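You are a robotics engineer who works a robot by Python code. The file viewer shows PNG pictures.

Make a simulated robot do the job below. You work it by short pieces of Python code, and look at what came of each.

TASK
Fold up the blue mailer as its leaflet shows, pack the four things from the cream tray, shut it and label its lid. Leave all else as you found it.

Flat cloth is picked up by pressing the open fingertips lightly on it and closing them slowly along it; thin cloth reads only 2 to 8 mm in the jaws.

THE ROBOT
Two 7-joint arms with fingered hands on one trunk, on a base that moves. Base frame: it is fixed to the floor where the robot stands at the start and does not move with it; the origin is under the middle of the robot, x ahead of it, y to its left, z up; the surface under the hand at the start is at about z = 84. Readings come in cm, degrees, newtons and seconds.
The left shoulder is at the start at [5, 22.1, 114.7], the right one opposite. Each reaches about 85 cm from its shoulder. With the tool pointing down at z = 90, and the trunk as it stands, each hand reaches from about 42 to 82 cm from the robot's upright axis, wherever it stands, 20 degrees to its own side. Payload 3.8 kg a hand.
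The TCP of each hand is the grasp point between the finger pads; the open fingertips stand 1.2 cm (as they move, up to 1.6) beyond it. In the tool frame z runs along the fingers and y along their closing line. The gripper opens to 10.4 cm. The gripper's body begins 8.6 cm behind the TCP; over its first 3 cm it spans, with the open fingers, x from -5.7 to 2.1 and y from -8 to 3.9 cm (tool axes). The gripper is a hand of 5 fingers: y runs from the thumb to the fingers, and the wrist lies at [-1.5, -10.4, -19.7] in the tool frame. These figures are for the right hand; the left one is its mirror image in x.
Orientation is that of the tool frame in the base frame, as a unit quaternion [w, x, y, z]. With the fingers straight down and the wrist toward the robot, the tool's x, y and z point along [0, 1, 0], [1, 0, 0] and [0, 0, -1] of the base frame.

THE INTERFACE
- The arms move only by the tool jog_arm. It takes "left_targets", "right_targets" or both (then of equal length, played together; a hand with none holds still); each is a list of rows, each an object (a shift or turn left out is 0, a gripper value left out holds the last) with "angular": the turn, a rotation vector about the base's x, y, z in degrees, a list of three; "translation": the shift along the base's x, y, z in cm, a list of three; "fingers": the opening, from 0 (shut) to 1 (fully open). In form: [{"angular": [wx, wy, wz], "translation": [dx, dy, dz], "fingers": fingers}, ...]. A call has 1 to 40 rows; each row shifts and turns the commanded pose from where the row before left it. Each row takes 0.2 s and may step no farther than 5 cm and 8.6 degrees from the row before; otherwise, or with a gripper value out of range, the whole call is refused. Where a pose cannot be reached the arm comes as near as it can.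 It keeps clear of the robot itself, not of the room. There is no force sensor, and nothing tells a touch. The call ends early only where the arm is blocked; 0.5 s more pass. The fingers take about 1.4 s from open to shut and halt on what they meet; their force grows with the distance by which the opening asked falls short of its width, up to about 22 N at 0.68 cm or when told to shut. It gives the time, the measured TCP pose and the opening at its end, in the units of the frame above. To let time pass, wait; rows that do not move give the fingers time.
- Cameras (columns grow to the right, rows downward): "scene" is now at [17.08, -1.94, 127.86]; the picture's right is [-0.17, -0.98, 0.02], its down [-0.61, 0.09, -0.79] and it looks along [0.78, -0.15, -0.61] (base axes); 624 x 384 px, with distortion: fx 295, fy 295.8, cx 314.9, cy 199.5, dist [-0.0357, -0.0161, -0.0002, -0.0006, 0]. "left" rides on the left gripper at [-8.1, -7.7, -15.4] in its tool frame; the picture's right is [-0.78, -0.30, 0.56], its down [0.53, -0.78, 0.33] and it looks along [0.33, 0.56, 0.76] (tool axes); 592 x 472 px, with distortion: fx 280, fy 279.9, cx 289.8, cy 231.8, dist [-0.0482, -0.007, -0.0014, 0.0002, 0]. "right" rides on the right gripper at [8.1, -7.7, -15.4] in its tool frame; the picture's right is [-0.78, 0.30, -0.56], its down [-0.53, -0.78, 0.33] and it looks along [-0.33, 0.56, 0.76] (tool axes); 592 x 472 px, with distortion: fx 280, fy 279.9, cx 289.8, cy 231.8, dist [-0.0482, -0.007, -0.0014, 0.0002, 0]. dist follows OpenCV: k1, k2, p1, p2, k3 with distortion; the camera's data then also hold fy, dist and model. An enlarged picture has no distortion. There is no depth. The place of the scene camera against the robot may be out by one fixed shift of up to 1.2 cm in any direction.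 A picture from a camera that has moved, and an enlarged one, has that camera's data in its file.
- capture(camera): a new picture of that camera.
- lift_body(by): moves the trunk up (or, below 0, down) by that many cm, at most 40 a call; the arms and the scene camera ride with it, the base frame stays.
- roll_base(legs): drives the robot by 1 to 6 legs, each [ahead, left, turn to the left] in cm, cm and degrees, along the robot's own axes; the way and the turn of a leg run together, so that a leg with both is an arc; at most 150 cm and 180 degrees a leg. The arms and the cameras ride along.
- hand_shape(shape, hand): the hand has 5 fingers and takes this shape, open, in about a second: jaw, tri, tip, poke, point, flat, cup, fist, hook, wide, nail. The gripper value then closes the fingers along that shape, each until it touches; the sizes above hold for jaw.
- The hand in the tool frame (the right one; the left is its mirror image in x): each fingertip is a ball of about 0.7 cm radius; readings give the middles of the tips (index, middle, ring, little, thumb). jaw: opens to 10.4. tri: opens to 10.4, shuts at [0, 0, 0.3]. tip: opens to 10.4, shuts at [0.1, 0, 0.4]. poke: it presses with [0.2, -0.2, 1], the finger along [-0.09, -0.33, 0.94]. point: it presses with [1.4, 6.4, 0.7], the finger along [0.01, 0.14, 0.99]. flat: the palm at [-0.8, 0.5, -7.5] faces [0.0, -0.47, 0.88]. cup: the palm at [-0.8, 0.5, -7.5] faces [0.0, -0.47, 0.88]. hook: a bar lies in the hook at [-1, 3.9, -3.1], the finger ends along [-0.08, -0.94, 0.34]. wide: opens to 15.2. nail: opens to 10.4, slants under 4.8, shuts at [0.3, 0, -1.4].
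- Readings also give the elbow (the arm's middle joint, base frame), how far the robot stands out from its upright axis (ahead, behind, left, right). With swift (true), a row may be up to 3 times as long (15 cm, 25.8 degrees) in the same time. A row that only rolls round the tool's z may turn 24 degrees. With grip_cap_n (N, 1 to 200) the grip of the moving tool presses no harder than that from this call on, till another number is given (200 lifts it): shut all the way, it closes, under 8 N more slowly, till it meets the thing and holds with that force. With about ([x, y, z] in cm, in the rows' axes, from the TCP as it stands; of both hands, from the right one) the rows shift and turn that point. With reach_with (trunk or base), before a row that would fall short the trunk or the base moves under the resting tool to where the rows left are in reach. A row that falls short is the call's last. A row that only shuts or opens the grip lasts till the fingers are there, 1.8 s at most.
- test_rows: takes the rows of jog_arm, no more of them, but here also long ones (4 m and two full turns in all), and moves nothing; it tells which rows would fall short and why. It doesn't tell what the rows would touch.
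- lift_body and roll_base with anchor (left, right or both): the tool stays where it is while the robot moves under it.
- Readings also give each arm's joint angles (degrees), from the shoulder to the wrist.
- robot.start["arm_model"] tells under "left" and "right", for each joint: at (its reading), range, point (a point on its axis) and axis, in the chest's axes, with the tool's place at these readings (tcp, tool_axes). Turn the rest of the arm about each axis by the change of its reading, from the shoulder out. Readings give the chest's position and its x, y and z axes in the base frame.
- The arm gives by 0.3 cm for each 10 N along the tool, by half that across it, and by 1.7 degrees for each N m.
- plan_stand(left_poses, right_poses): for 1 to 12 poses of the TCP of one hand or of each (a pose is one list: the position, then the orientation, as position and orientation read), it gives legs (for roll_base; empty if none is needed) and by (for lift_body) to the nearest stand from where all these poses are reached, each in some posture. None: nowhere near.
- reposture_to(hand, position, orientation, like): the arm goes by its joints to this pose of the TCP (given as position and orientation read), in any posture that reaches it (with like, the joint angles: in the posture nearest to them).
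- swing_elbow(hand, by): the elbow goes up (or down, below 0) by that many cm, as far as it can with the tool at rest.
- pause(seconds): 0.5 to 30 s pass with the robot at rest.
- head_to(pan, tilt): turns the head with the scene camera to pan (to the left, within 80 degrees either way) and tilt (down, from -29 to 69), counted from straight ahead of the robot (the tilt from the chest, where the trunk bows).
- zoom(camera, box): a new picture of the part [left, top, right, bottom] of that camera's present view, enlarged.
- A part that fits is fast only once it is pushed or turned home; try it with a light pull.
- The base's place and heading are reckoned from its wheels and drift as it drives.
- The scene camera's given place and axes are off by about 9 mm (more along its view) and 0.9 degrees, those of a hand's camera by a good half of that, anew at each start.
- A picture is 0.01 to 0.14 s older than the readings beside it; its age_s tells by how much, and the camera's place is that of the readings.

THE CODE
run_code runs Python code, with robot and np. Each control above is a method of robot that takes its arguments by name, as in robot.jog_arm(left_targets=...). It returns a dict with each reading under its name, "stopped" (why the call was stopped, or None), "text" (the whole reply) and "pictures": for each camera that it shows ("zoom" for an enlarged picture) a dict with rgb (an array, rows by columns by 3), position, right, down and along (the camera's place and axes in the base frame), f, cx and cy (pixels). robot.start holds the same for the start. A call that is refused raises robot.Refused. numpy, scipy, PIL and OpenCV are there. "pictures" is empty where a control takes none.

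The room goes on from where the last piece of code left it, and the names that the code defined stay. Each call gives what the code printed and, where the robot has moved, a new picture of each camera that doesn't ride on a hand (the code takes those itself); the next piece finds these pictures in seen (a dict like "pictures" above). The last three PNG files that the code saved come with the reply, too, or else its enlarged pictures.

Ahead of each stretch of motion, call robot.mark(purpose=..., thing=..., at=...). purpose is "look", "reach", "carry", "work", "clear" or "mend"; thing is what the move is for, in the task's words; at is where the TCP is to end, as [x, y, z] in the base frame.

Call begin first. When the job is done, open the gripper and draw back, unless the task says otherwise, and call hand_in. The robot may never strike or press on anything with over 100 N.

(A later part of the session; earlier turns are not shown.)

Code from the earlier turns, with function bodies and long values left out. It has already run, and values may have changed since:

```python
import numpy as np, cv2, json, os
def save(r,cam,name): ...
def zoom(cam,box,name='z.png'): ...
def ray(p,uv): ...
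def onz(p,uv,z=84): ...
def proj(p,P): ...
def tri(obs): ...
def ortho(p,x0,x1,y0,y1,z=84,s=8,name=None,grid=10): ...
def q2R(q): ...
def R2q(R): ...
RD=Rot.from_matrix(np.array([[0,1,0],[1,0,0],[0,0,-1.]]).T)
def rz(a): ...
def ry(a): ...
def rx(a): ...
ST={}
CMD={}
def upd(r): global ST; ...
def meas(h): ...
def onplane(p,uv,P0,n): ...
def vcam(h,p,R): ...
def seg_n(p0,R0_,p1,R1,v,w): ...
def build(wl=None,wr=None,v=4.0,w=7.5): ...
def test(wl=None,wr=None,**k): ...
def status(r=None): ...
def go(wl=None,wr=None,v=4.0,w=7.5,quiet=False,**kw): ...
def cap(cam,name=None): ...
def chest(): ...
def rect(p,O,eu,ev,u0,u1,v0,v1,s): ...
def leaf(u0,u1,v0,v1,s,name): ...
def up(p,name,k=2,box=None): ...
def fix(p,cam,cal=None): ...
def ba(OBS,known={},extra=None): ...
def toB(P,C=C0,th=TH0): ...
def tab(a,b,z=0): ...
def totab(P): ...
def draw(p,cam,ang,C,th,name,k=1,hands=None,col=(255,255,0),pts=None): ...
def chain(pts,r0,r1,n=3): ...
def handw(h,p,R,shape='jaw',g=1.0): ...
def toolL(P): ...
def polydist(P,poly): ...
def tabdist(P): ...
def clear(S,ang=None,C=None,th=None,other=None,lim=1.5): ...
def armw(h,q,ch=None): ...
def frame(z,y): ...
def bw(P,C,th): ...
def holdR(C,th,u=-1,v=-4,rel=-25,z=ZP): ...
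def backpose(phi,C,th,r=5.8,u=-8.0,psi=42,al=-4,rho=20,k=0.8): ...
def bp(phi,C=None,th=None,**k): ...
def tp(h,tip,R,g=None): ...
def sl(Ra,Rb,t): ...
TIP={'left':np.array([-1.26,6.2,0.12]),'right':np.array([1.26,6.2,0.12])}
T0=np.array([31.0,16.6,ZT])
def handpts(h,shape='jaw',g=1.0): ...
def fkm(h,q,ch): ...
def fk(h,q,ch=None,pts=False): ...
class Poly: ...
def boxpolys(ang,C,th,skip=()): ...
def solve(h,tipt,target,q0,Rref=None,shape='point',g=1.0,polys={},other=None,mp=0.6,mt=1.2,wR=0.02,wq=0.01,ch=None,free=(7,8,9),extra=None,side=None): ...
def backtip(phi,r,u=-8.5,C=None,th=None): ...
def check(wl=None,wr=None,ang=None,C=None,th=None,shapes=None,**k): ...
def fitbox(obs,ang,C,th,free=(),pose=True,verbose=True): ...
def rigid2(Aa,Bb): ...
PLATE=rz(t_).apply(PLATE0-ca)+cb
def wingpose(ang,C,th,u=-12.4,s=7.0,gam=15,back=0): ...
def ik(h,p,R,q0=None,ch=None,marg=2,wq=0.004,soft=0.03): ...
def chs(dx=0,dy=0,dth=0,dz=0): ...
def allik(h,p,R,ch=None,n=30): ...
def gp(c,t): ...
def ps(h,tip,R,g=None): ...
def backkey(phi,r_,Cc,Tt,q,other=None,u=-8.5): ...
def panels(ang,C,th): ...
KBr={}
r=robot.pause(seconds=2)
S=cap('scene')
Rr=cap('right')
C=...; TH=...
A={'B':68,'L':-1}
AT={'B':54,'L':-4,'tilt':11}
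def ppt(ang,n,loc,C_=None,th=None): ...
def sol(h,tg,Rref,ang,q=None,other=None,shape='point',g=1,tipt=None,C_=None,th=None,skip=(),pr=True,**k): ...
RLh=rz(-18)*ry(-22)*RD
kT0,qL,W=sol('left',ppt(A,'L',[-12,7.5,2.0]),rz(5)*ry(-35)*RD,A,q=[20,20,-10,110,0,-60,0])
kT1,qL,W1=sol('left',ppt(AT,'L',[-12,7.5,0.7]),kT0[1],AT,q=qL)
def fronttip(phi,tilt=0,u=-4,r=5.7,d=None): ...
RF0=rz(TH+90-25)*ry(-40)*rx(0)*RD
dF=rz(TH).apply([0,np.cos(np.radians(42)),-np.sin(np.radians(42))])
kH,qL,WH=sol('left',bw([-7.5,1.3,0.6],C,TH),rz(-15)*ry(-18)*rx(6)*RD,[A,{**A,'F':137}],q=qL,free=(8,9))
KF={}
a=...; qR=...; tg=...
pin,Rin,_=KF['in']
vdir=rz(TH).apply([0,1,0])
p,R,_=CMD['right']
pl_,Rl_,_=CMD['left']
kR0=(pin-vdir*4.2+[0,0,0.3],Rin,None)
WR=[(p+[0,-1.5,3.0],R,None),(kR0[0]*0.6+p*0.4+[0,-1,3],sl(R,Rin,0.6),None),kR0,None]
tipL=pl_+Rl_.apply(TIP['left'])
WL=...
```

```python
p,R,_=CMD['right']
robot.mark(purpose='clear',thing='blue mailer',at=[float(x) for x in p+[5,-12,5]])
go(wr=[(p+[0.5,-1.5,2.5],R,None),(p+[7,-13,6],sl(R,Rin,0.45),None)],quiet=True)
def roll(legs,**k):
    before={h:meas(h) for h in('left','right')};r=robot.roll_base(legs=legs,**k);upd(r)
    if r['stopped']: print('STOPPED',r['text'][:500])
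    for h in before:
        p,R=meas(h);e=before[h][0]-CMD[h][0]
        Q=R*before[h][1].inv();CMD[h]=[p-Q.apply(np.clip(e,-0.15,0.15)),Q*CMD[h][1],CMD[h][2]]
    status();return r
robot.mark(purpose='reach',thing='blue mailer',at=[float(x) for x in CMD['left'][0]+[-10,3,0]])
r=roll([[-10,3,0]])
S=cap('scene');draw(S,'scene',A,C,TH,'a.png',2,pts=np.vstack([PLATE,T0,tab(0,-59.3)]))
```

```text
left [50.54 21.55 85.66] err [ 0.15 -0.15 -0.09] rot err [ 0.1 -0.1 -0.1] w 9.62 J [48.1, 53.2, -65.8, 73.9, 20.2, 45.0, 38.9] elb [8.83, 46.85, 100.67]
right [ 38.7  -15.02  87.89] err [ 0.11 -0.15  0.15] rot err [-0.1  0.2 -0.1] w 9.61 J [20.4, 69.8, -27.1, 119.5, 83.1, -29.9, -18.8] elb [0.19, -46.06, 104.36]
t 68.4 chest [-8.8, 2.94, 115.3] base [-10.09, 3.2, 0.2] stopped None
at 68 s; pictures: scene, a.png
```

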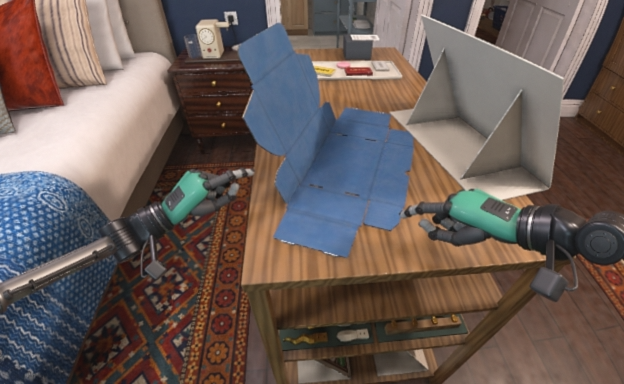

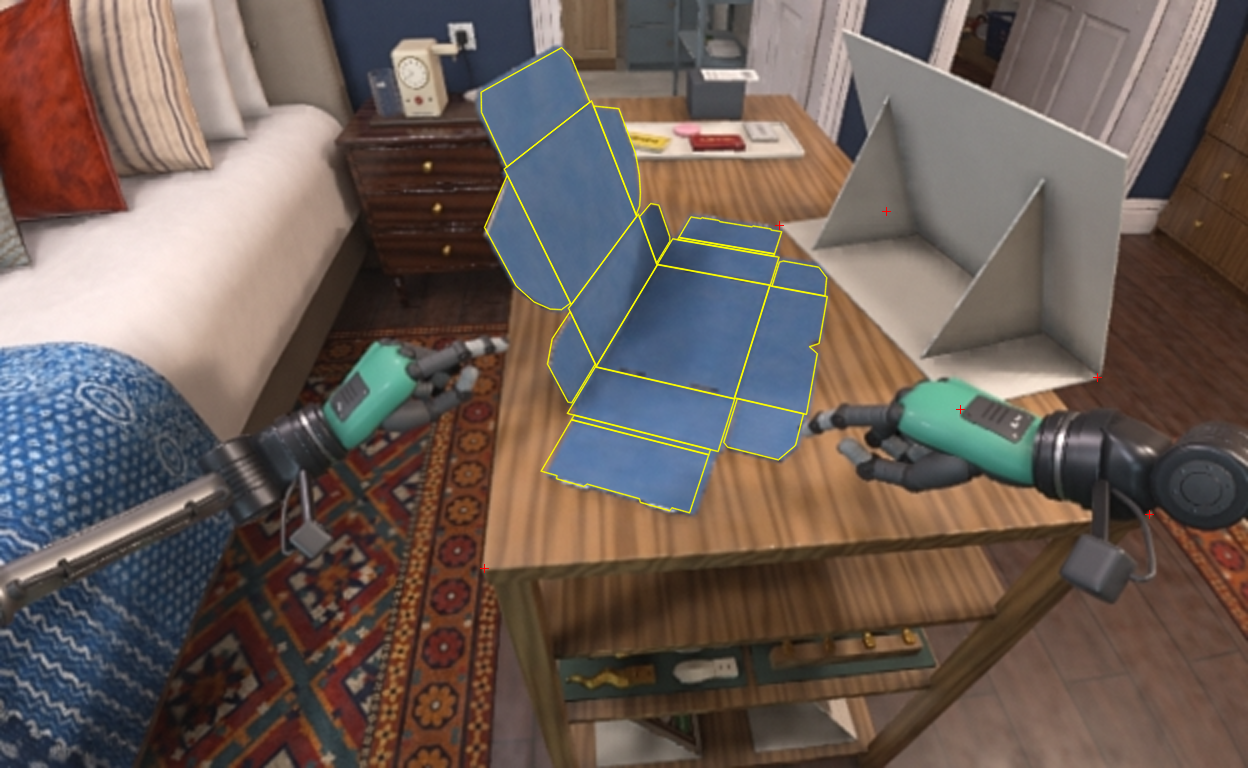

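```python
C=C+[0,-0.15,0]
kT0,qL,W=sol('left',ppt(A,'L',[-12.3,7.0,2.0]),rz(5)*ry(-35)*rx(4)*RD,A,q=[20,20,-10,110,0,-60,0],mp=0.9)
kT1,qL,W1=sol('left',ppt(AT,'L',[-12.3,7.0,0.7]),kT0[1],AT,q=qL)
kH,qL,WH=sol('left',bw([-7.5,1.3,0.6],C,TH),rz(-15)*ry(-18)*rx(6)*RD,[A,{**A,'F':137}],q=qL,free=(8,9))
qR=np.array(ST['right_joint angles']);KF={}
tg,a=fronttip(0,11,d=dF);tg[2]=max(tg[2]-0.6,85.1);KF['in'],qR,W=sol('right',tg,RF0,a,q=qR,other=W1,free=(5,6,7,8,9))
for phi in(36,48):
    tg,a=fronttip(phi,d=dF);KF[phi],qR,W=sol('right',tg,RF0,a,q=qR,other=WH,free=(5,6,7,8,9))
for phi in(62,78,96,112,125,137):
    tg,a=fronttip(phi);KF[phi],qR,W=sol('right',tg,rz(TH+90-28)*ry(-40+(phi-45)*0.2)*RD,a,q=qR,other=WH)
pin,Rin,_=KF['in'];p,R,_=CMD['right'];pl_,Rl_,_=CMD['left']
kR0=(pin-vdir*4.2+[0,0,0.3],Rin,None)
WR=[(kR0[0]*0.35+p*0.65+[0,-1,0],sl(R,Rin,0.35),None),(kR0[0]*0.75+p*0.25+[0,-1,1],sl(R,Rin,0.8),None),kR0]
print(toB(pl_+Rl_.apply(TIP['left']),C,TH))
WL=[ps('left',bw([-21,13,11],C,TH),sl(Rl_,kT0[1],0.45)),ps('left',bw([-19,10.3,13.5],C,TH),sl(Rl_,kT0[1],0.9)),kT0]
check(WL,WR,A,C,TH,lim=1.2);t=test(WL+[kT1],WR+[None]);t2=test(wr=WR+list(KF.values()))
if 'every row' in t['text'] and 'every row' in t2['text']:
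    robot.mark(purpose='reach',thing='front wall of the mailer',at=[float(x) for x in kR0[0]])
    go(WL,WR,v=3.5,quiet=True)
    robot.mark(purpose='work',thing='blue mailer',at=[float(x) for x in kT1[0]])
    go(wl=[kT1],v=1.6)
    S=cap('scene');draw(S,'scene',AT,C,TH,'a.png',2);Rr=cap('right');draw(Rr,'right',AT,C,TH,'b.png',1.5)
```

```text
left tip [56.8 13.5 98.5] q [ 25.  -4. -22. 110. -35. -66.  26.] c 0.01 dR 4 WL:0.9(ring3)
left tip [58.7 20.  94.4] q [ 24.   1. -15. 107. -29. -61.  26.] c 0.0 dR 3 L:0.9(idx9) WL:-0.0(idx9)
left tip [58.5  2.3 84.8] q [ 32.  -4. -24.  90.  -9. -60.  11.] c 0.01 dR 1 table:0.1(idx9) bot:-0.1(idx9) OL:1.0(thumb6)
right tip [ 57.6 -13.2  85.7] q [ 48.  33. -26.  60.  98. -58. -66.] c 0.25 dR 15 table:1.0(idx9) F:-0.0(idx5)
right tip [ 57.8 -12.4  86.3] q [ 45.  32. -23.  63.  99. -55. -66.] c 0.11 dR 11 table:1.1(thumb3) F:-0.2(idx5)
right tip [ 58.1 -11.4  87.5] q [ 40.  29. -18.  66. 102. -51. -72.] c 0.01 dR 3 table:1.2(thumb3) F:-0.0(idx9)
right tip [ 58.3 -10.8  88.8] q [ 37.  30. -18.  73.  98. -44. -66.] c 0.0 dR 2 F:-0.0(idx9)
right tip [58.7 -9.5 89.6] q [ 40.  32. -23.  77.  89. -43. -54.] c 0.0 dR 0 F:-0.0(idx9)
right tip [59.2 -7.8 90. ] q [ 44.  32. -27.  77.  83. -45. -46.] c 0.0 dR 0 F:-0.0(idx9)
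right tip [59.6 -6.2 89.9] q [ 47.  31. -29.  77.  78. -46. -40.] c 0.0 dR 0 F:-0.0(idx9)
right tip [60.  -5.  89.5] q [ 49.  30. -32.  76.  75. -48. -37.] c 0.0 dR 0 F:-0.0(idx9)
right tip [60.3 -4.1 88.8] q [ 51.  28. -34.  74.  72. -49. -34.] c 0.0 dR 0 F:-0.0(idx9)
[[-19.08  14.69   6.84]]
11 left [51.4 13.9 95.2] [ 24.  -9. -19. 110. -37. -63.  23.] WL:0.9(ring3)
11 right [ 54.  -22.5  83.3] [ 48.  39. -29.  60. 105. -59. -69.] 
14 rows: every row is in reach
left fingertips at the last pose, as now bent (base frame): [[58.8, 19.7, 94.5], [49.5, 20.0, 95.9], [48.7, 21.3, 96.3], [48.3, 22.4, 96.8], [54.9, 18.4, 94.9]]
right fingertips at the last pose, as now bent (base frame): [[56.4, -17.3, 86.2], [53.3, -25.8, 88.2], [54.2, -27.2, 88.5], [55.1, -28.0, 88.8], [53.8, -20.3, 87.3]]
17 rows: every row is in reach
right fingertips at the last pose, as now bent (base frame): [[60.2, -4.1, 89.1], [56.0, -11.9, 91.9], [56.7, -13.3, 92.3], [57.5, -14.2, 92.7], [57.2, -6.6, 90.4]]
left [53.08 20.11 91.27] err [-0.12 -0.28  0.  ] rot err [ 0.3 -0.2 -0.2] w 9.62 J [28.8, 13.6, -24.3, 106.6, -24.3, -65.9, 37.5] elb [7.97, 30.54, 88.96]
right [ 54.12 -22.62  83.44] err [ 0.13 -0.15  0.14] rot err [-0.1  0.2 -0.3] w 9.61 J [48.9, 39.1, -28.9, 59.9, 105.0, -59.2, -68.6] elb [12.48, -36.5, 98.74]
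t 74.0 chest [-8.8, 2.9, 115.13] base [-10.08, 3.19, 0.2] stopped None
at 74 s; pictures: scene, a.png, b.png
```

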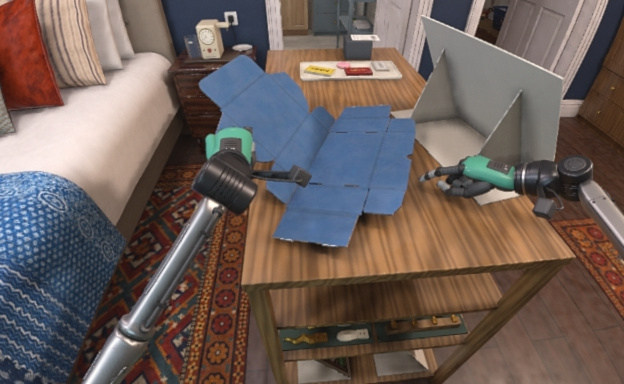

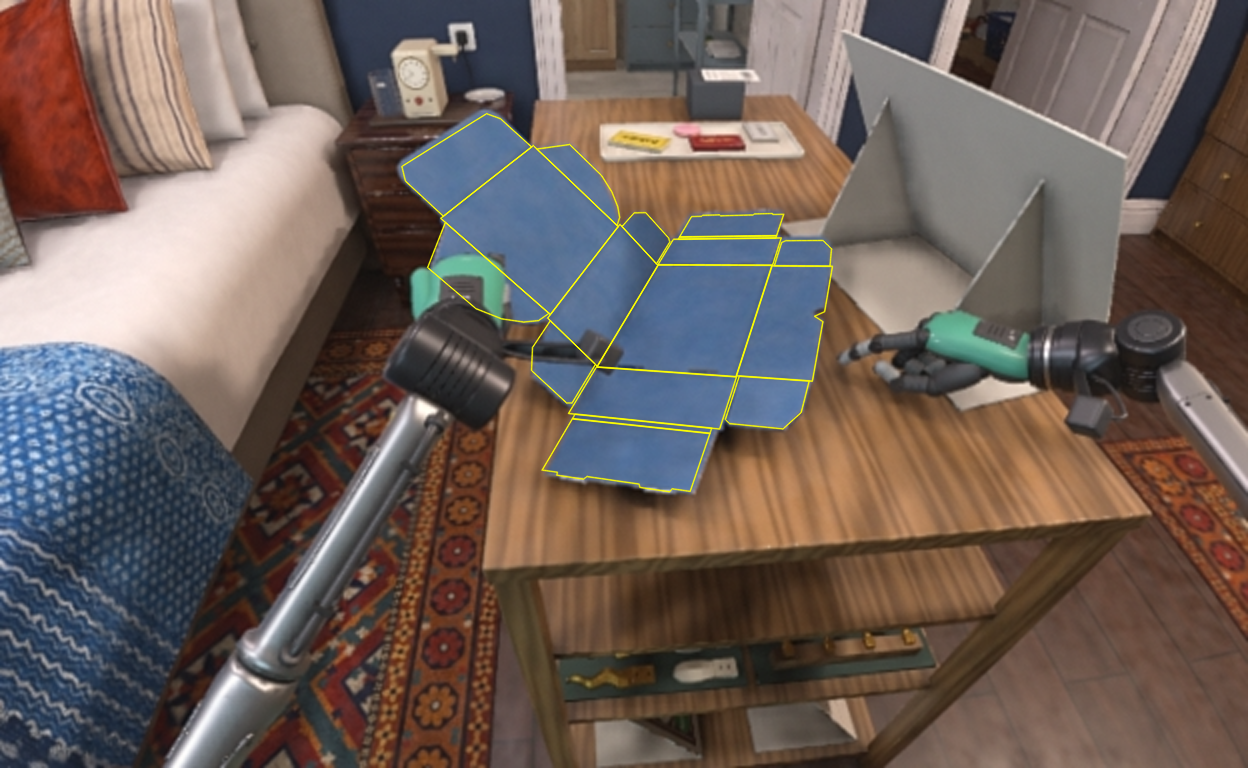

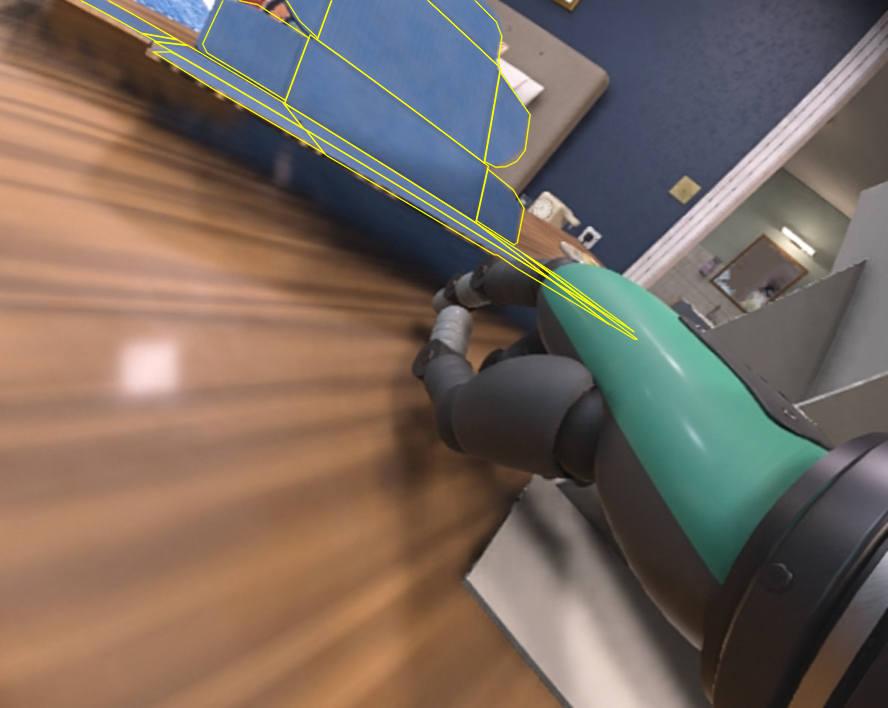

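```python
robot.mark(purpose='reach',thing='front wall of the mailer',at=[float(x) for x in KF[36][0]])
go(wr=[KF['in'],KF[36]],v=2.0,quiet=True)
WL=[ps('left',ppt(A,'L',[-12.3,6.0,2.5]),kT0[1]),ps('left',bw([-9,4,10],C,TH),sl(kT0[1],kH[1],0.6)),(kH[0]+[0,0,3.0],kH[1],None)]
check(wl=WL,ang={**A,'F':0},C=C,th=TH,lim=0.5)
robot.mark(purpose='reach',thing='blue mailer',at=[float(x) for x in kH[0]])
go(wl=WL,v=3.0,quiet=True)
S=cap('scene');draw(S,'scene',{**A,'tilt':10,'B':70},C,TH,'b.png',2)
go(wl=[(kH[0]+[0,0,0.3],kH[1],None),(kH[0]+[0,0,-0.75],kH[1],None,2)],v=1.2)
S=cap('scene');draw(S,'scene',{**A,'F':34},C,TH,'a.png',2);Rr=cap('right');draw(Rr,'right',{**A,'F':34},C,TH,'c.png',1.5)
```

```text
0 left [52.5 18.  92.3]  WL:-0.9(thumb7)
1 left [51.8 15.5 93.4]  WL:-0.7(idx8)
7 left [53.   5.  86.3] [ 38.   5. -32.  92.  -2. -66.  20.] 
left [53.04  4.8  83.4 ] err [ 0.03 -0.23  0.88] rot err [-0.9 -1.7 -0.3] w 0.0 J [40.6, 11.8, -41.0, 90.0, -0.7, -59.5, 30.2] elb [12.6, 29.3, 91.75]
right [ 55.33 -17.57  83.4 ] err [-0.02 -0.22  0.17] rot err [-0.2  0.4 -0.4] w 9.61 J [47.0, 34.6, -28.6, 62.4, 103.5, -52.7, -66.5] elb [12.58, -34.62, 97.18]
t 78.9 chest [-9.04, 2.83, 115.2] base [-10.08, 3.19, 0.2] stopped None
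at 79 s; pictures: scene, b.png, a.png, c.png
```

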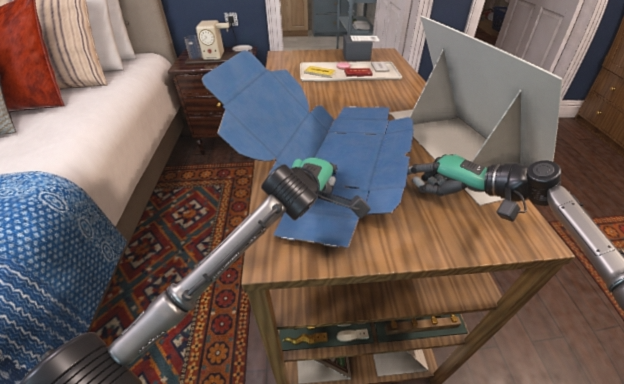

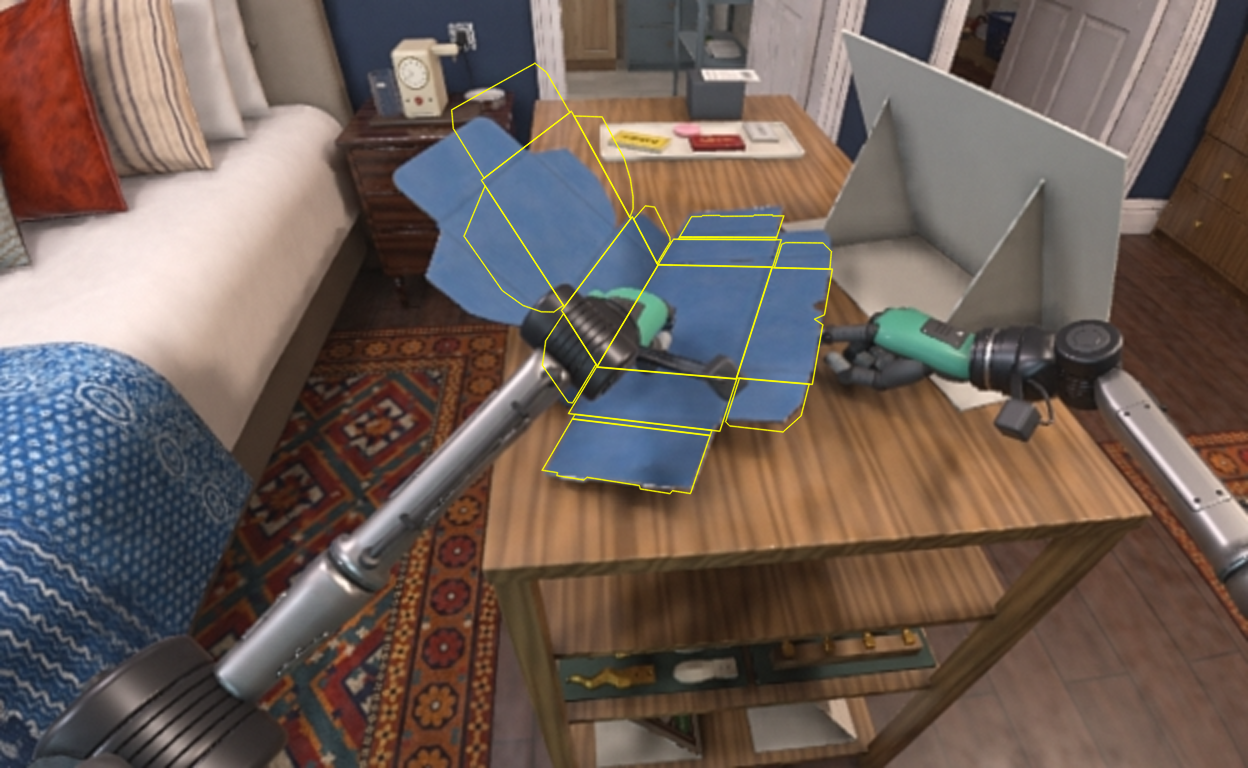

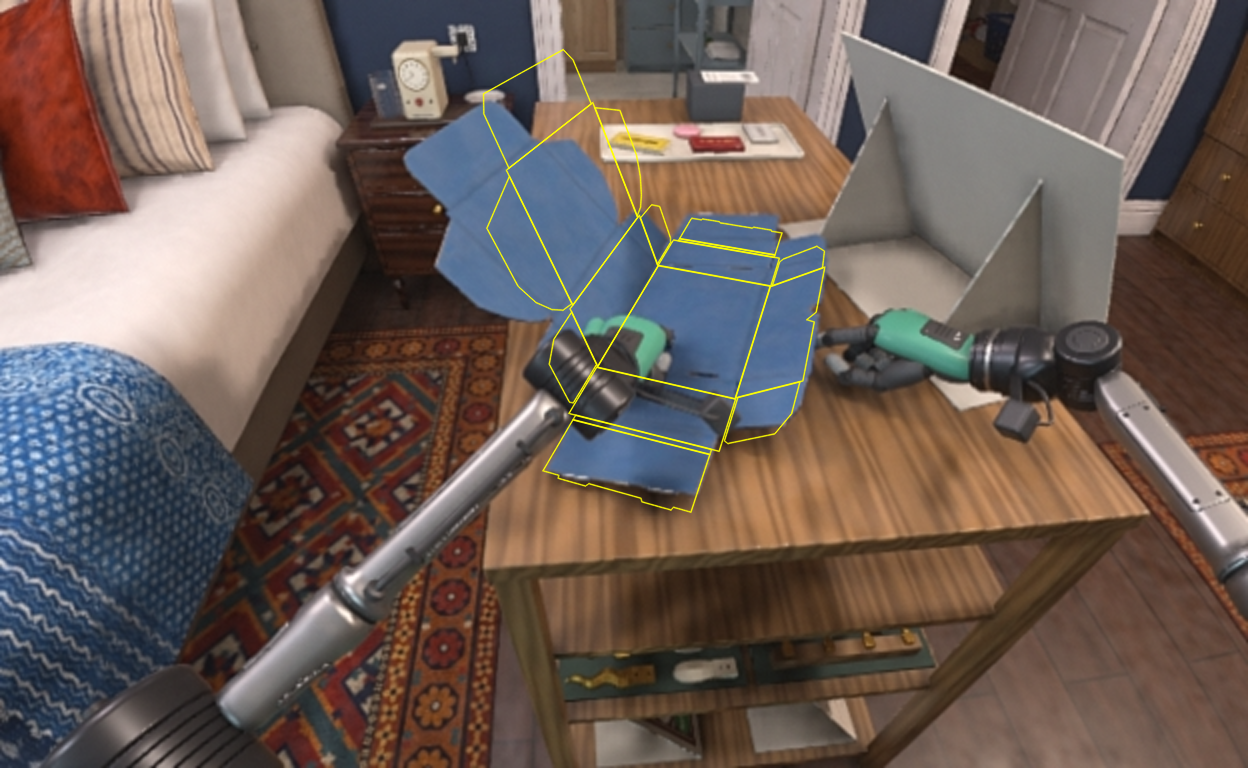

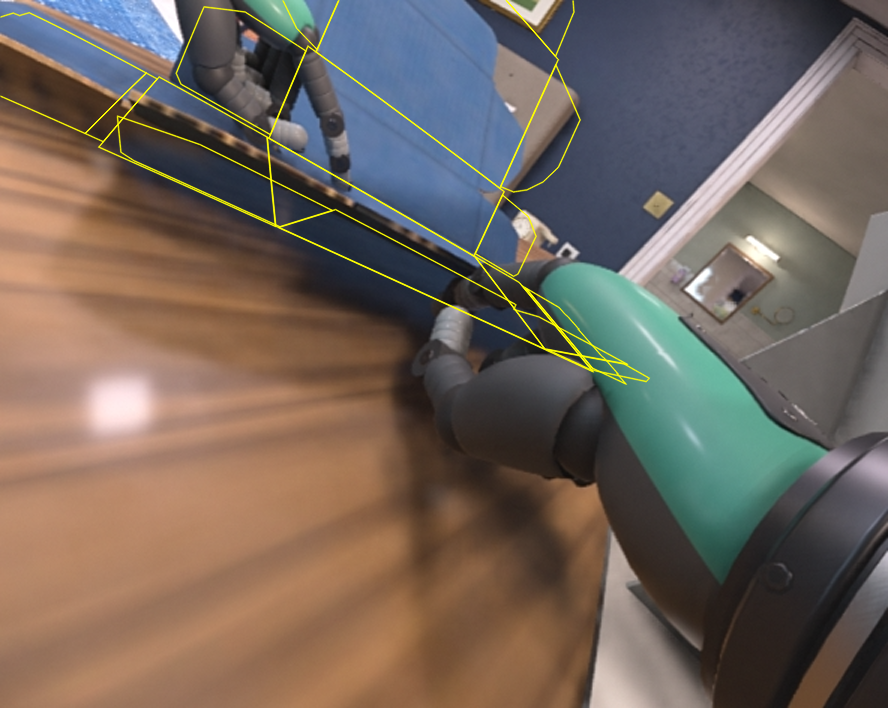

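```python
print(ST['left_fingertips'],ST['right_fingertips'])
for h in('left','right'): print(h,toB(meas(h)[0]+meas(h)[1].apply(ST[h+'_fingertips'][0]),C,TH))
Za=zoom('right',[150,60,370,240],'a.png');Zb=zoom('scene',[260,95,470,260],'b.png');Lc=cap('left','c.png')
```

```text
[[-1.25, 6.71, -0.07], [1.03, -0.7, -5.8], [2.52, -1.04, -6.32], [3.68, -0.88, -6.72], [-1.76, 3.06, -2.81]] [[1.26, 6.11, 0.09], [-1.03, -0.78, -5.84], [-2.56, -0.97, -6.32], [-3.77, -1.04, -6.7], [1.82, 3.1, -2.71]]
left [[-7.05  1.06  1.28]]
right [[ -3.94 -13.28   2.18]]
at 79 s; pictures: a.png, b.png, c.png
```

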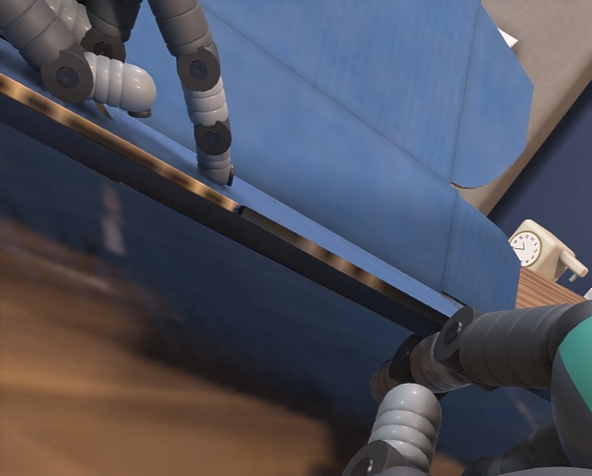

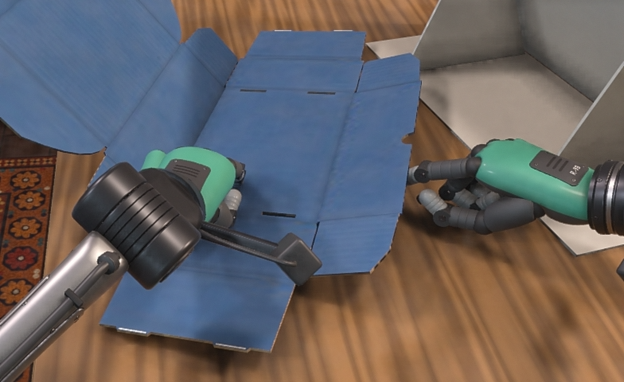

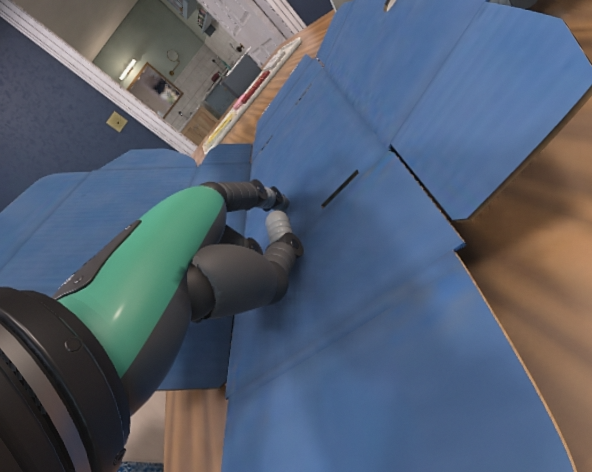

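```python
A2,C_,TH_=fitbox([('scene',Zb,[('IL',(7.1,7.1),(100,324)),('IL',(-7.1,7.1),(271,351)),('IR',(-7.1,7.1),(262,31)),('IR',(7.1,7.1),(364,32)),('bot',(11.1,5.65),(240,90)),('bot',(11.1,-5.65),(335,93)),('bot',(-11.1,-5.65),(295,216)),('eFL',3,(369,271)),('eFR',3,(411,54)),('eBR',3,(207,28))]),
('left',Lc,[('OL',(-7.85,7.8),(465,243)),('bot',(-11.1,-5.65),(357,171)),('bot',(-11.1,-2.45),(322,207)),('eFL',3,(592,63)),('bot',(-11.65,-7.8),(392,145))]),
('scene',S,[('WL',5,(217,133)),('WR',5,(286,70))])],{'B':55,'L':-2,'tilt':7,'F':15,'roll':0.1},C,TH,['B','tilt','F','roll'])
draw(S,'scene',A2,C_,TH_,'a.png',2)
```

```text
C [65.43 -1.14 84.25] th -15.3 {'B': np.float64(52.7), 'L': -2, 'tilt': np.float64(8.2), 'F': np.float64(15.4), 'roll': np.float64(0.3)} res [-0.   0.  -0.   0.1 -0.2  0.1  0.3  0.1 -0.   0.1 -0.   0.1  0.1 -0.1  0.2 -0.2  0.  -0.1  0.3 -0.1  0.  -0.1  0.  -0.1 -0.1 -0.1  0.1  0.2 -0.2  0.1 -0.2
 -0.2 -0.4 -0.1]
at 79 s; pictures: a.png
```

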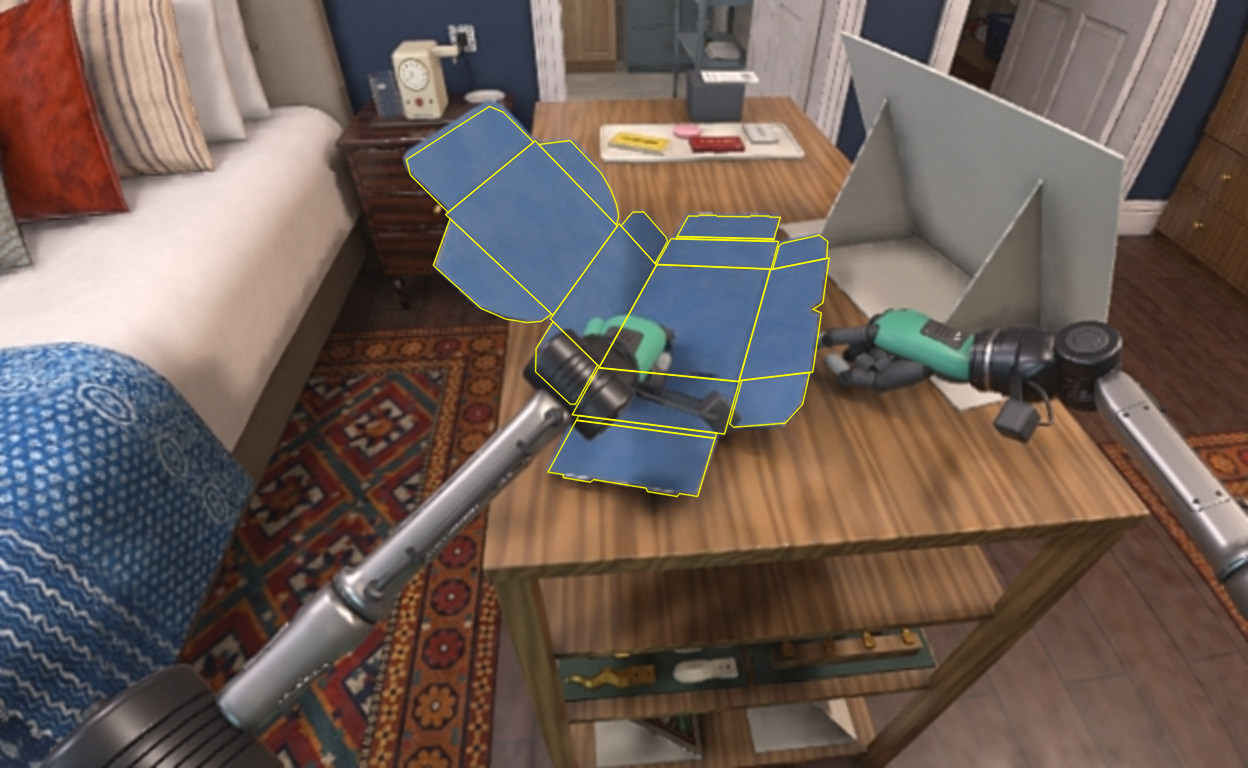

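```python
robot.mark(purpose='work',thing='front wall of the mailer',at=[float(x) for x in KF[62][0]])
go(wr=[KF[48],KF[62]],v=0.8)
print(ST['left_fingertips'][0],ST['right_fingertips'][0])
S=cap('scene');draw(S,'scene',{'B':53,'L':-2,'F':62},C_,TH_,'a.png',2);Lc=cap('left');draw(Lc,'left',{'B':53,'L':-2,'F':62},C_,TH_,'c.png',1.5)
```

```text
left [53.33  4.86 83.63] err [ 0.32 -0.17  1.11] rot err [-0.9 -2.2 -0.3] w 0.0 J [40.6, 11.8, -40.8, 90.2, -1.0, -59.3, 30.4] elb [12.6, 29.3, 91.75]
right [ 55.87 -15.47  84.98] err [ 0.11 -0.26 -0.08] rot err [-0.2  0.5 -0.4] w 9.61 J [39.3, 35.1, -25.7, 73.0, 105.1, -39.8, -66.5] elb [10.21, -34.87, 95.07]
t 80.3 chest [-8.92, 2.99, 115.28] base [-10.07, 3.19, 0.2] stopped None
[-1.35, 6.42, -0.08] [1.41, 6.18, 0.1]
at 80 s; pictures: scene, a.png, c.png
```

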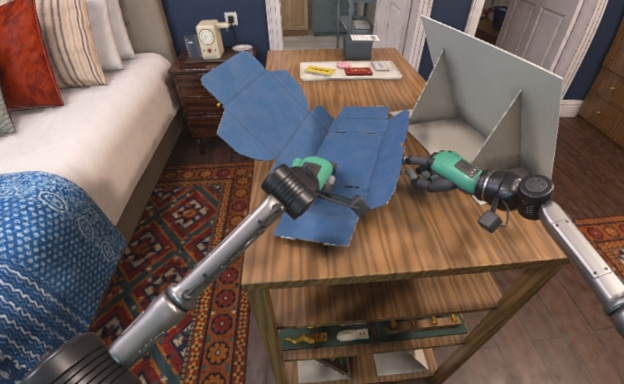

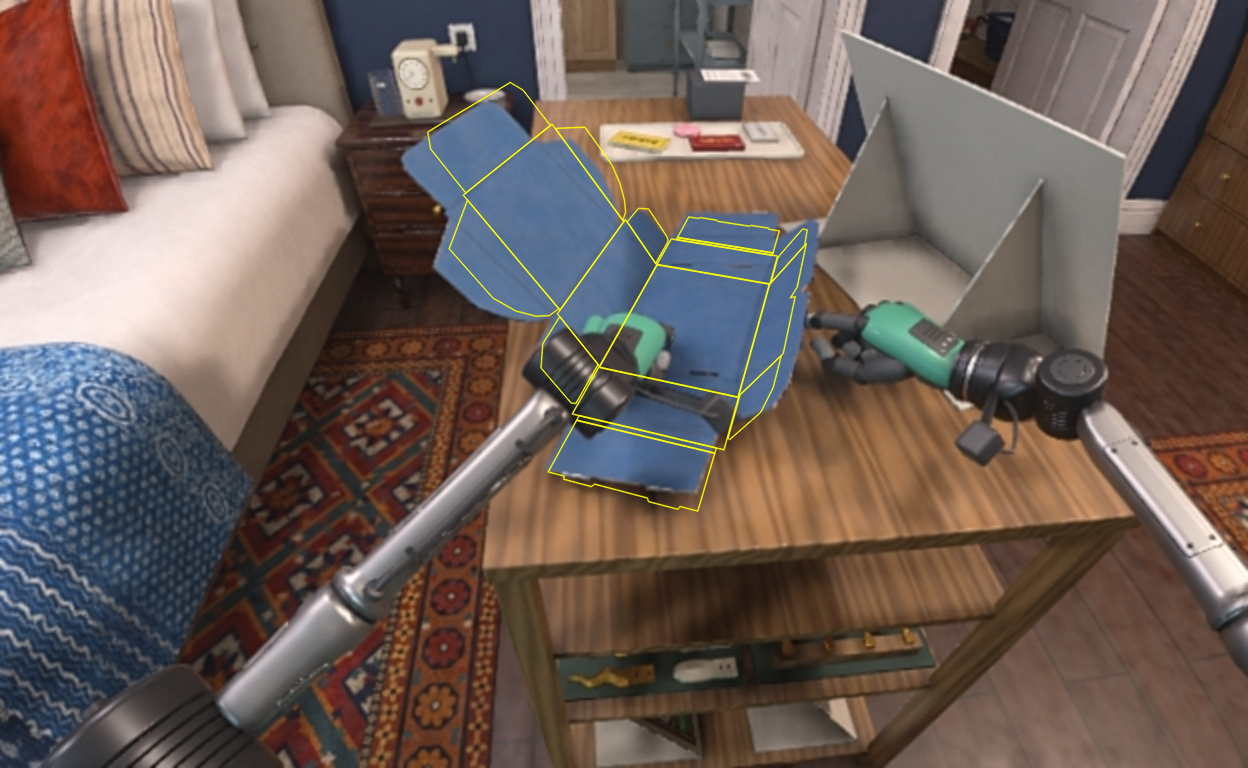

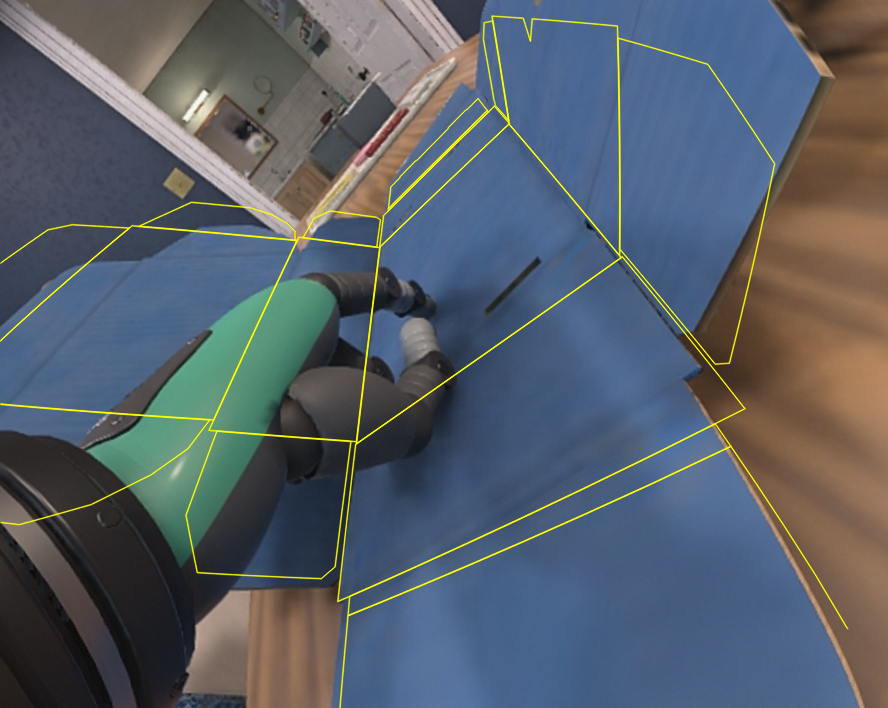

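```python
robot.mark(purpose='work',thing='front wall of the mailer',at=[float(x) for x in KF[112][0]])
up_=lambda k,dz:(k[0]+[0,0,dz],k[1],k[2])
go(wr=[up_(KF[78],1.0),up_(KF[96],0.6),up_(KF[112],0.4)],v=1.0)
print(ST['left_fingertips'][0],ST['right_fingertips'][0])
S=cap('scene');draw(S,'scene',{'B':53,'L':-2,'F':110},C_,TH_,'a.png',2);Lc=cap('left');draw(Lc,'left',{'B':53,'L':-2,'F':110},C_,TH_,'c.png',1.5)
```

```text
left [53.35  5.01 83.13] err [ 0.34 -0.02  0.61] rot err [-0.6 -1.4  0.1] w 9.6 J [40.8, 11.6, -40.9, 89.6, -1.0, -59.8, 30.3] elb [12.68, 28.99, 91.66]
right [ 56.72 -11.49  87.68] err [ 0.1  -0.37  0.06] rot err [-0.6  0.3 -0.4] w 0.0 J [51.8, 36.8, -39.5, 77.2, 84.1, -41.2, -37.4] elb [13.9, -35.05, 98.48]
t 82.2 chest [-8.89, 3.02, 115.23] base [-10.07, 3.2, 0.2] stopped None
[-1.25, 5.76, 0.18] [1.52, 6.68, -0.24]
at 82 s; pictures: scene, a.png, c.png
```

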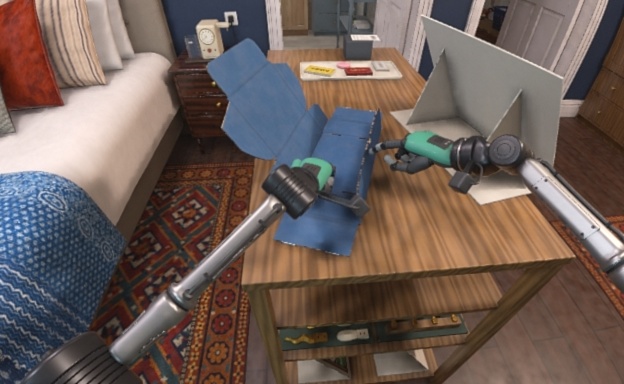

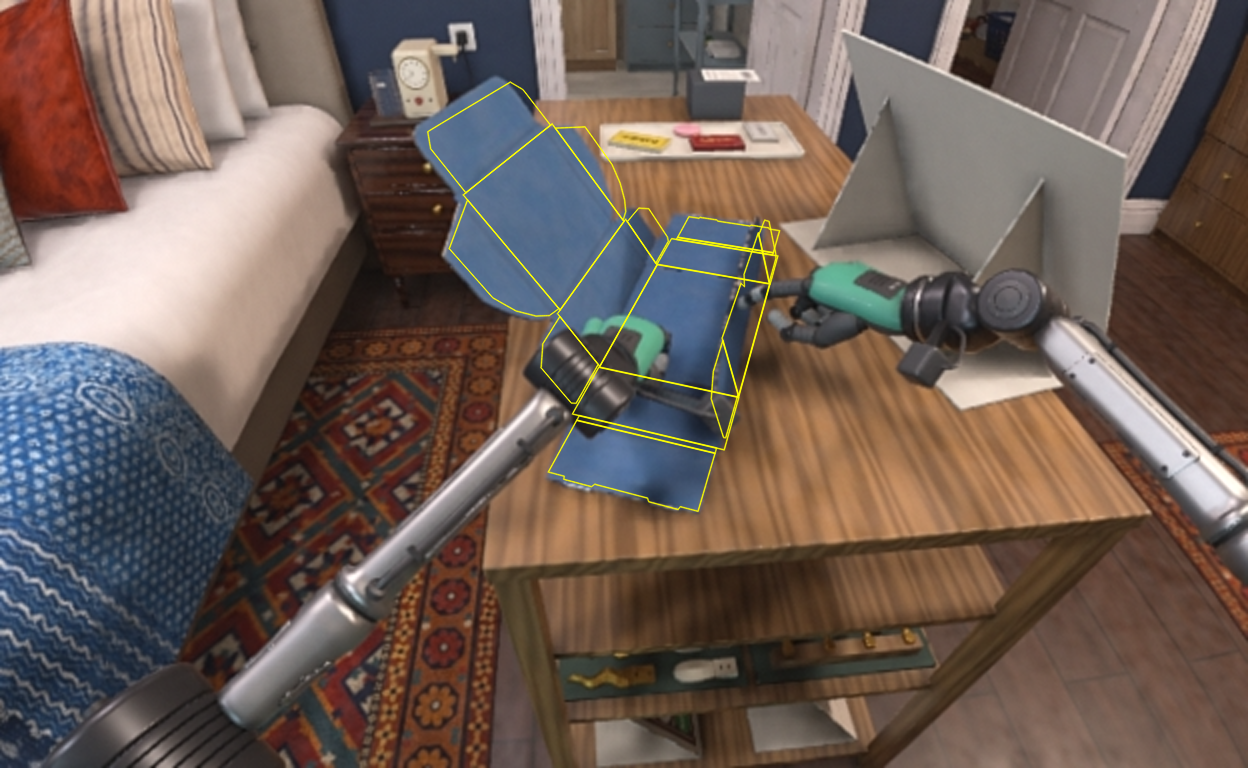

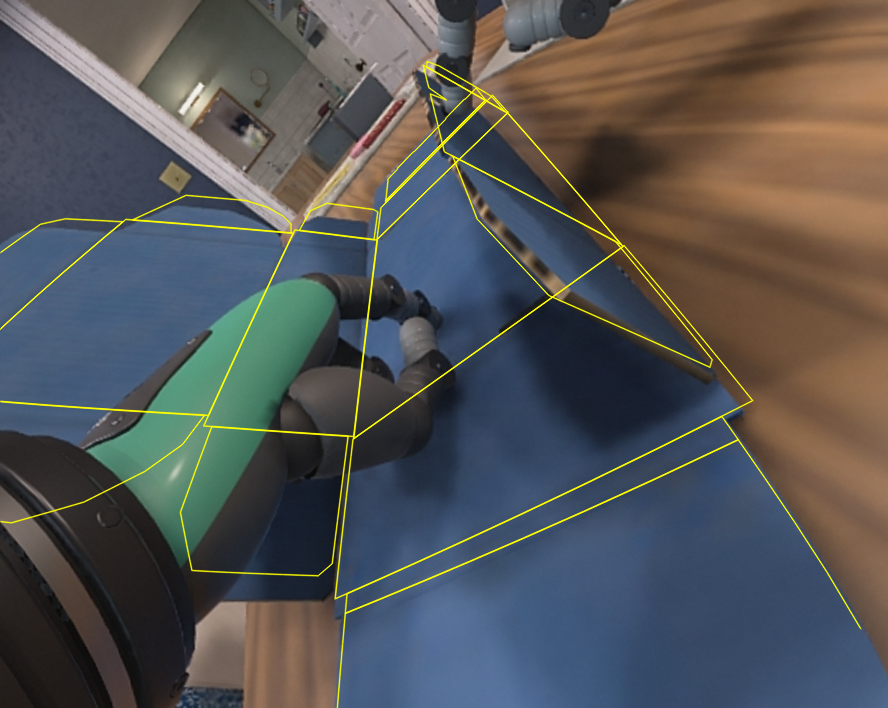

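```python
C=C_+[-0.3,0.4,0];TH=-14.0;A={'B':53,'L':-2}
qR=np.array(ST['right_joint angles']);WH=np.vstack([handw('left',*meas('left'),'point'),armw('left',ST['left_joint angles'])]);KF2={}
for phi in(128,138,146,120,100,80,58):
    tg,a=fronttip(phi,r=5.8);KF2[phi],qR,W=sol('right',tg,rz(-16.4+90-28)*ry(-40+(min(phi,137)-45)*0.2)*RD,a,q=qR,other=WH)
robot.mark(purpose='work',thing='front wall of the mailer',at=[float(x) for x in KF2[146][0]])
go(wr=[KF2[128],KF2[138],KF2[146]],v=1.0)
print(ST['left_fingertips'][0],ST['right_fingertips'][0])
S=cap('scene');draw(S,'scene',{**A,'F':137},C,TH,'a.png',2);Lc=cap('left');draw(Lc,'left',{**A,'F':137},C,TH,'c.png',1.5)
```

```text
right tip [60.  -4.6 89.4] q [ 54.  34. -42.  75.  80. -42. -34.] c 0.0 dR 0 F:-0.0(idx9)
right tip [60.3 -3.8 88.8] q [ 56.  33. -43.  74.  78. -43. -32.] c 0.0 dR 0 F:-0.0(idx9)
right tip [60.4 -3.2 88.3] q [ 56.  32. -44.  73.  78. -43. -32.] c 0.0 dR 0 F:-0.0(idx9)
right tip [59.9 -5.3 89.7] q [ 53.  35. -41.  76.  82. -42. -36.] c 0.0 dR 0 F:-0.0(idx9)
right tip [59.4 -7.3 90.1] q [ 49.  37. -36.  77.  88. -40. -44.] c 0.0 dR 0 F:-0.0(idx9)
right tip [58.9 -9.2 89.8] q [ 44.  37. -31.  76.  95. -39. -53.] c 0.0 dR 0 F:-0.0(idx9)
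right tip [ 58.4 -11.1  88.7] q [ 38.  32. -21.  70. 107. -43. -73.] c 0.02 dR 4 F:-0.0(idx9)
left [53.17  5.1  82.98] err [0.16 0.07 0.46] rot err [-0.5 -1.1  0.1] w 9.6 J [40.7, 11.6, -41.0, 89.5, -0.9, -60.0, 30.2] elb [12.56, 29.14, 91.37]
right [57.18 -8.39 86.53] err [-0.06 -0.16  0.42] rot err [ 0.2 -0.2 -0.2] w 0.0 J [55.7, 32.3, -43.5, 73.6, 77.9, -42.7, -31.8] elb [15.77, -33.1, 99.0]
t 83.5 chest [-9.04, 3.06, 115.34] base [-10.08, 3.2, 0.2] stopped None
[-1.42, 5.97, -0.03] [1.47, 6.55, -0.21]
at 83 s; pictures: scene, a.png, c.png
```

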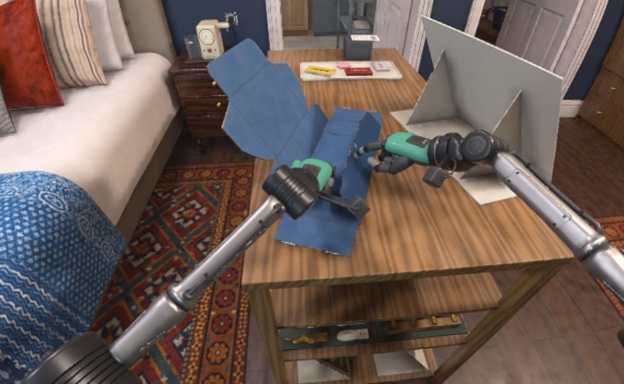

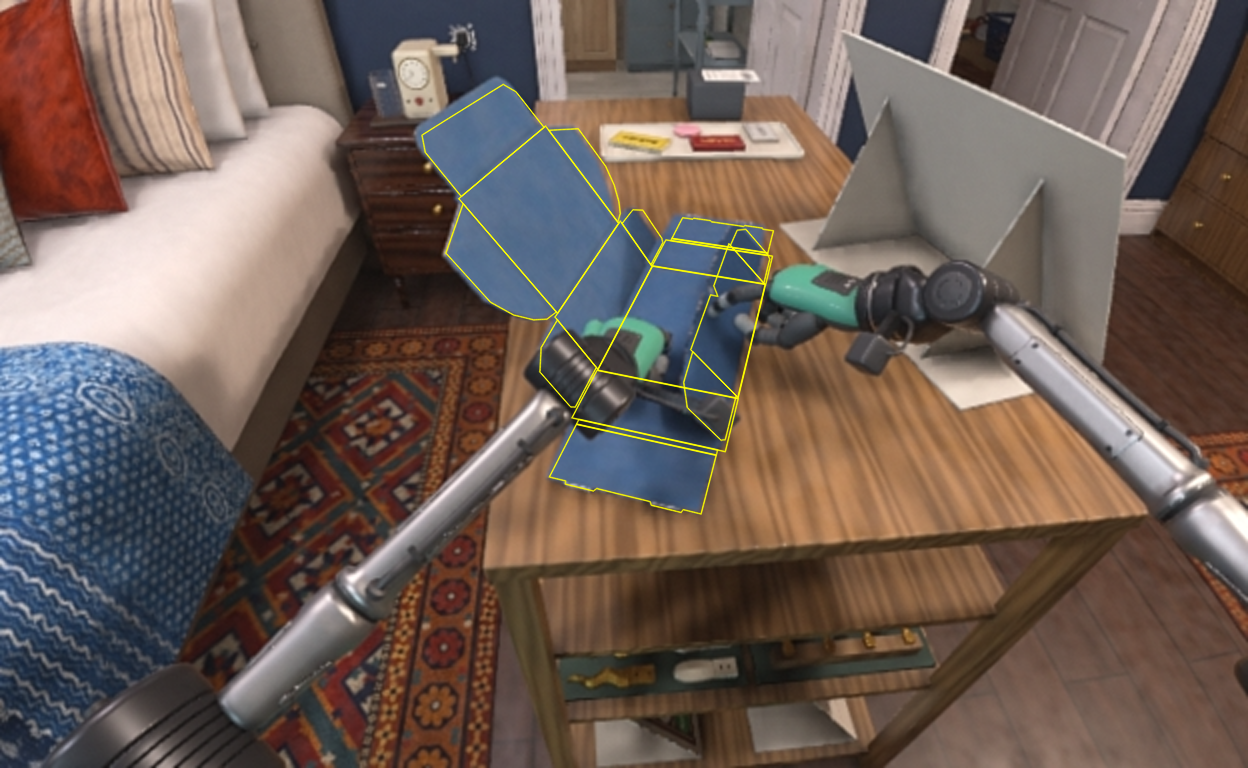

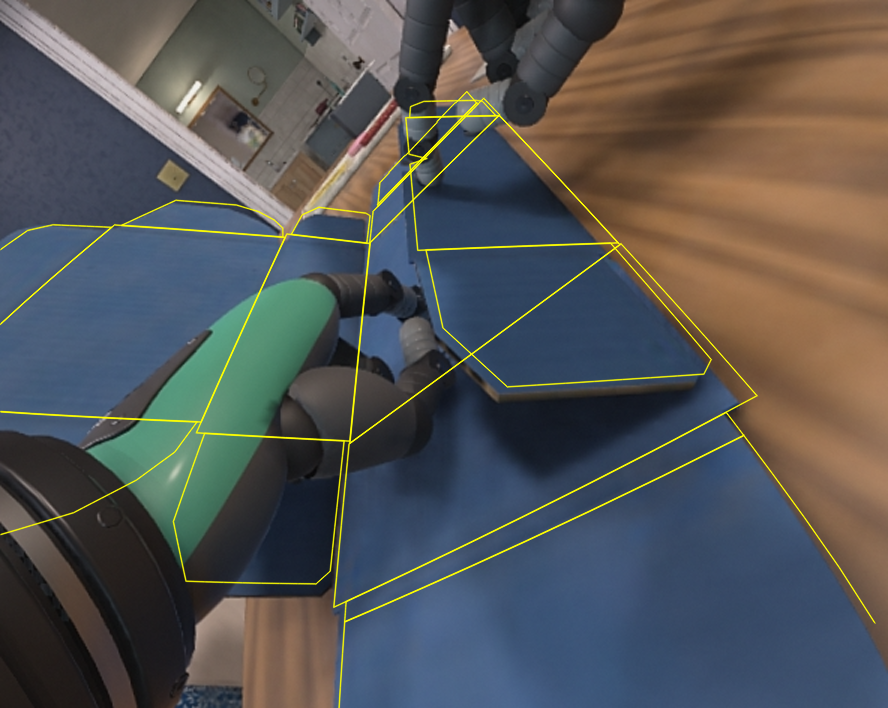

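```python
for phi in(158,168):
    tg,a=fronttip(phi,r=5.8);KF2[phi],qR,W=sol('right',tg,KF2[146][1],a,q=np.array(ST['right_joint angles']),other=WH)
    print(clear(WH,a,C,TH,lim=1))
robot.mark(purpose='work',thing='front wall of the mailer',at=[float(x) for x in KF2[158][0]])
go(wr=[KF2[158]],v=0.7)
print(ST['left_fingertips'][0],ST['right_fingertips'][0])
S=cap('scene');draw(S,'scene',{**A,'F':150},C,TH,'a.png',2);Lc=cap('left');draw(Lc,'left',{**A,'F':150},C,TH,'c.png',1.5)
```

```text
right tip [60.6 -2.5 87.3] q [ 56.  30. -44.  71.  78. -42. -33.] c 0.0 dR 0 F:-0.0(idx9)
table:0.2(idx9) bot:-0.1(idx9) F:0.7(thumb8) eFL:0.9(thumb5) OL:0.8(thumb6)
right tip [60.7 -2.  86.4] q [ 55.  29. -45.  70.  78. -41. -34.] c 0.0 dR 0 bot:1.4(idx9) F:-0.0(idx9)
table:0.2(idx9) bot:-0.1(idx9) F:0.2(thumb7) eFL:0.3(thumb6) OL:0.8(thumb6)
left [53.07  4.98 82.97] err [ 0.06 -0.05  0.45] rot err [-0.3 -1.   0.3] w 9.6 J [40.7, 11.6, -41.0, 89.3, -0.7, -60.1, 30.2] elb [12.5, 29.0, 91.35]
right [57.45 -8.04 86.12] err [ 0.03 -0.54  0.99] rot err [ 1.2 -1.1 -0.3] w 0.0 J [55.0, 31.3, -43.3, 72.8, 78.4, -41.3, -33.1] elb [15.55, -32.55, 98.42]
t 84.4 chest [-9.06, 2.92, 115.12] base [-10.08, 3.18, 0.2] stopped None
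[-1.31, 6.22, 0.02] [1.45, 6.55, 0.01]
at 84 s; pictures: scene, a.png, c.png
```

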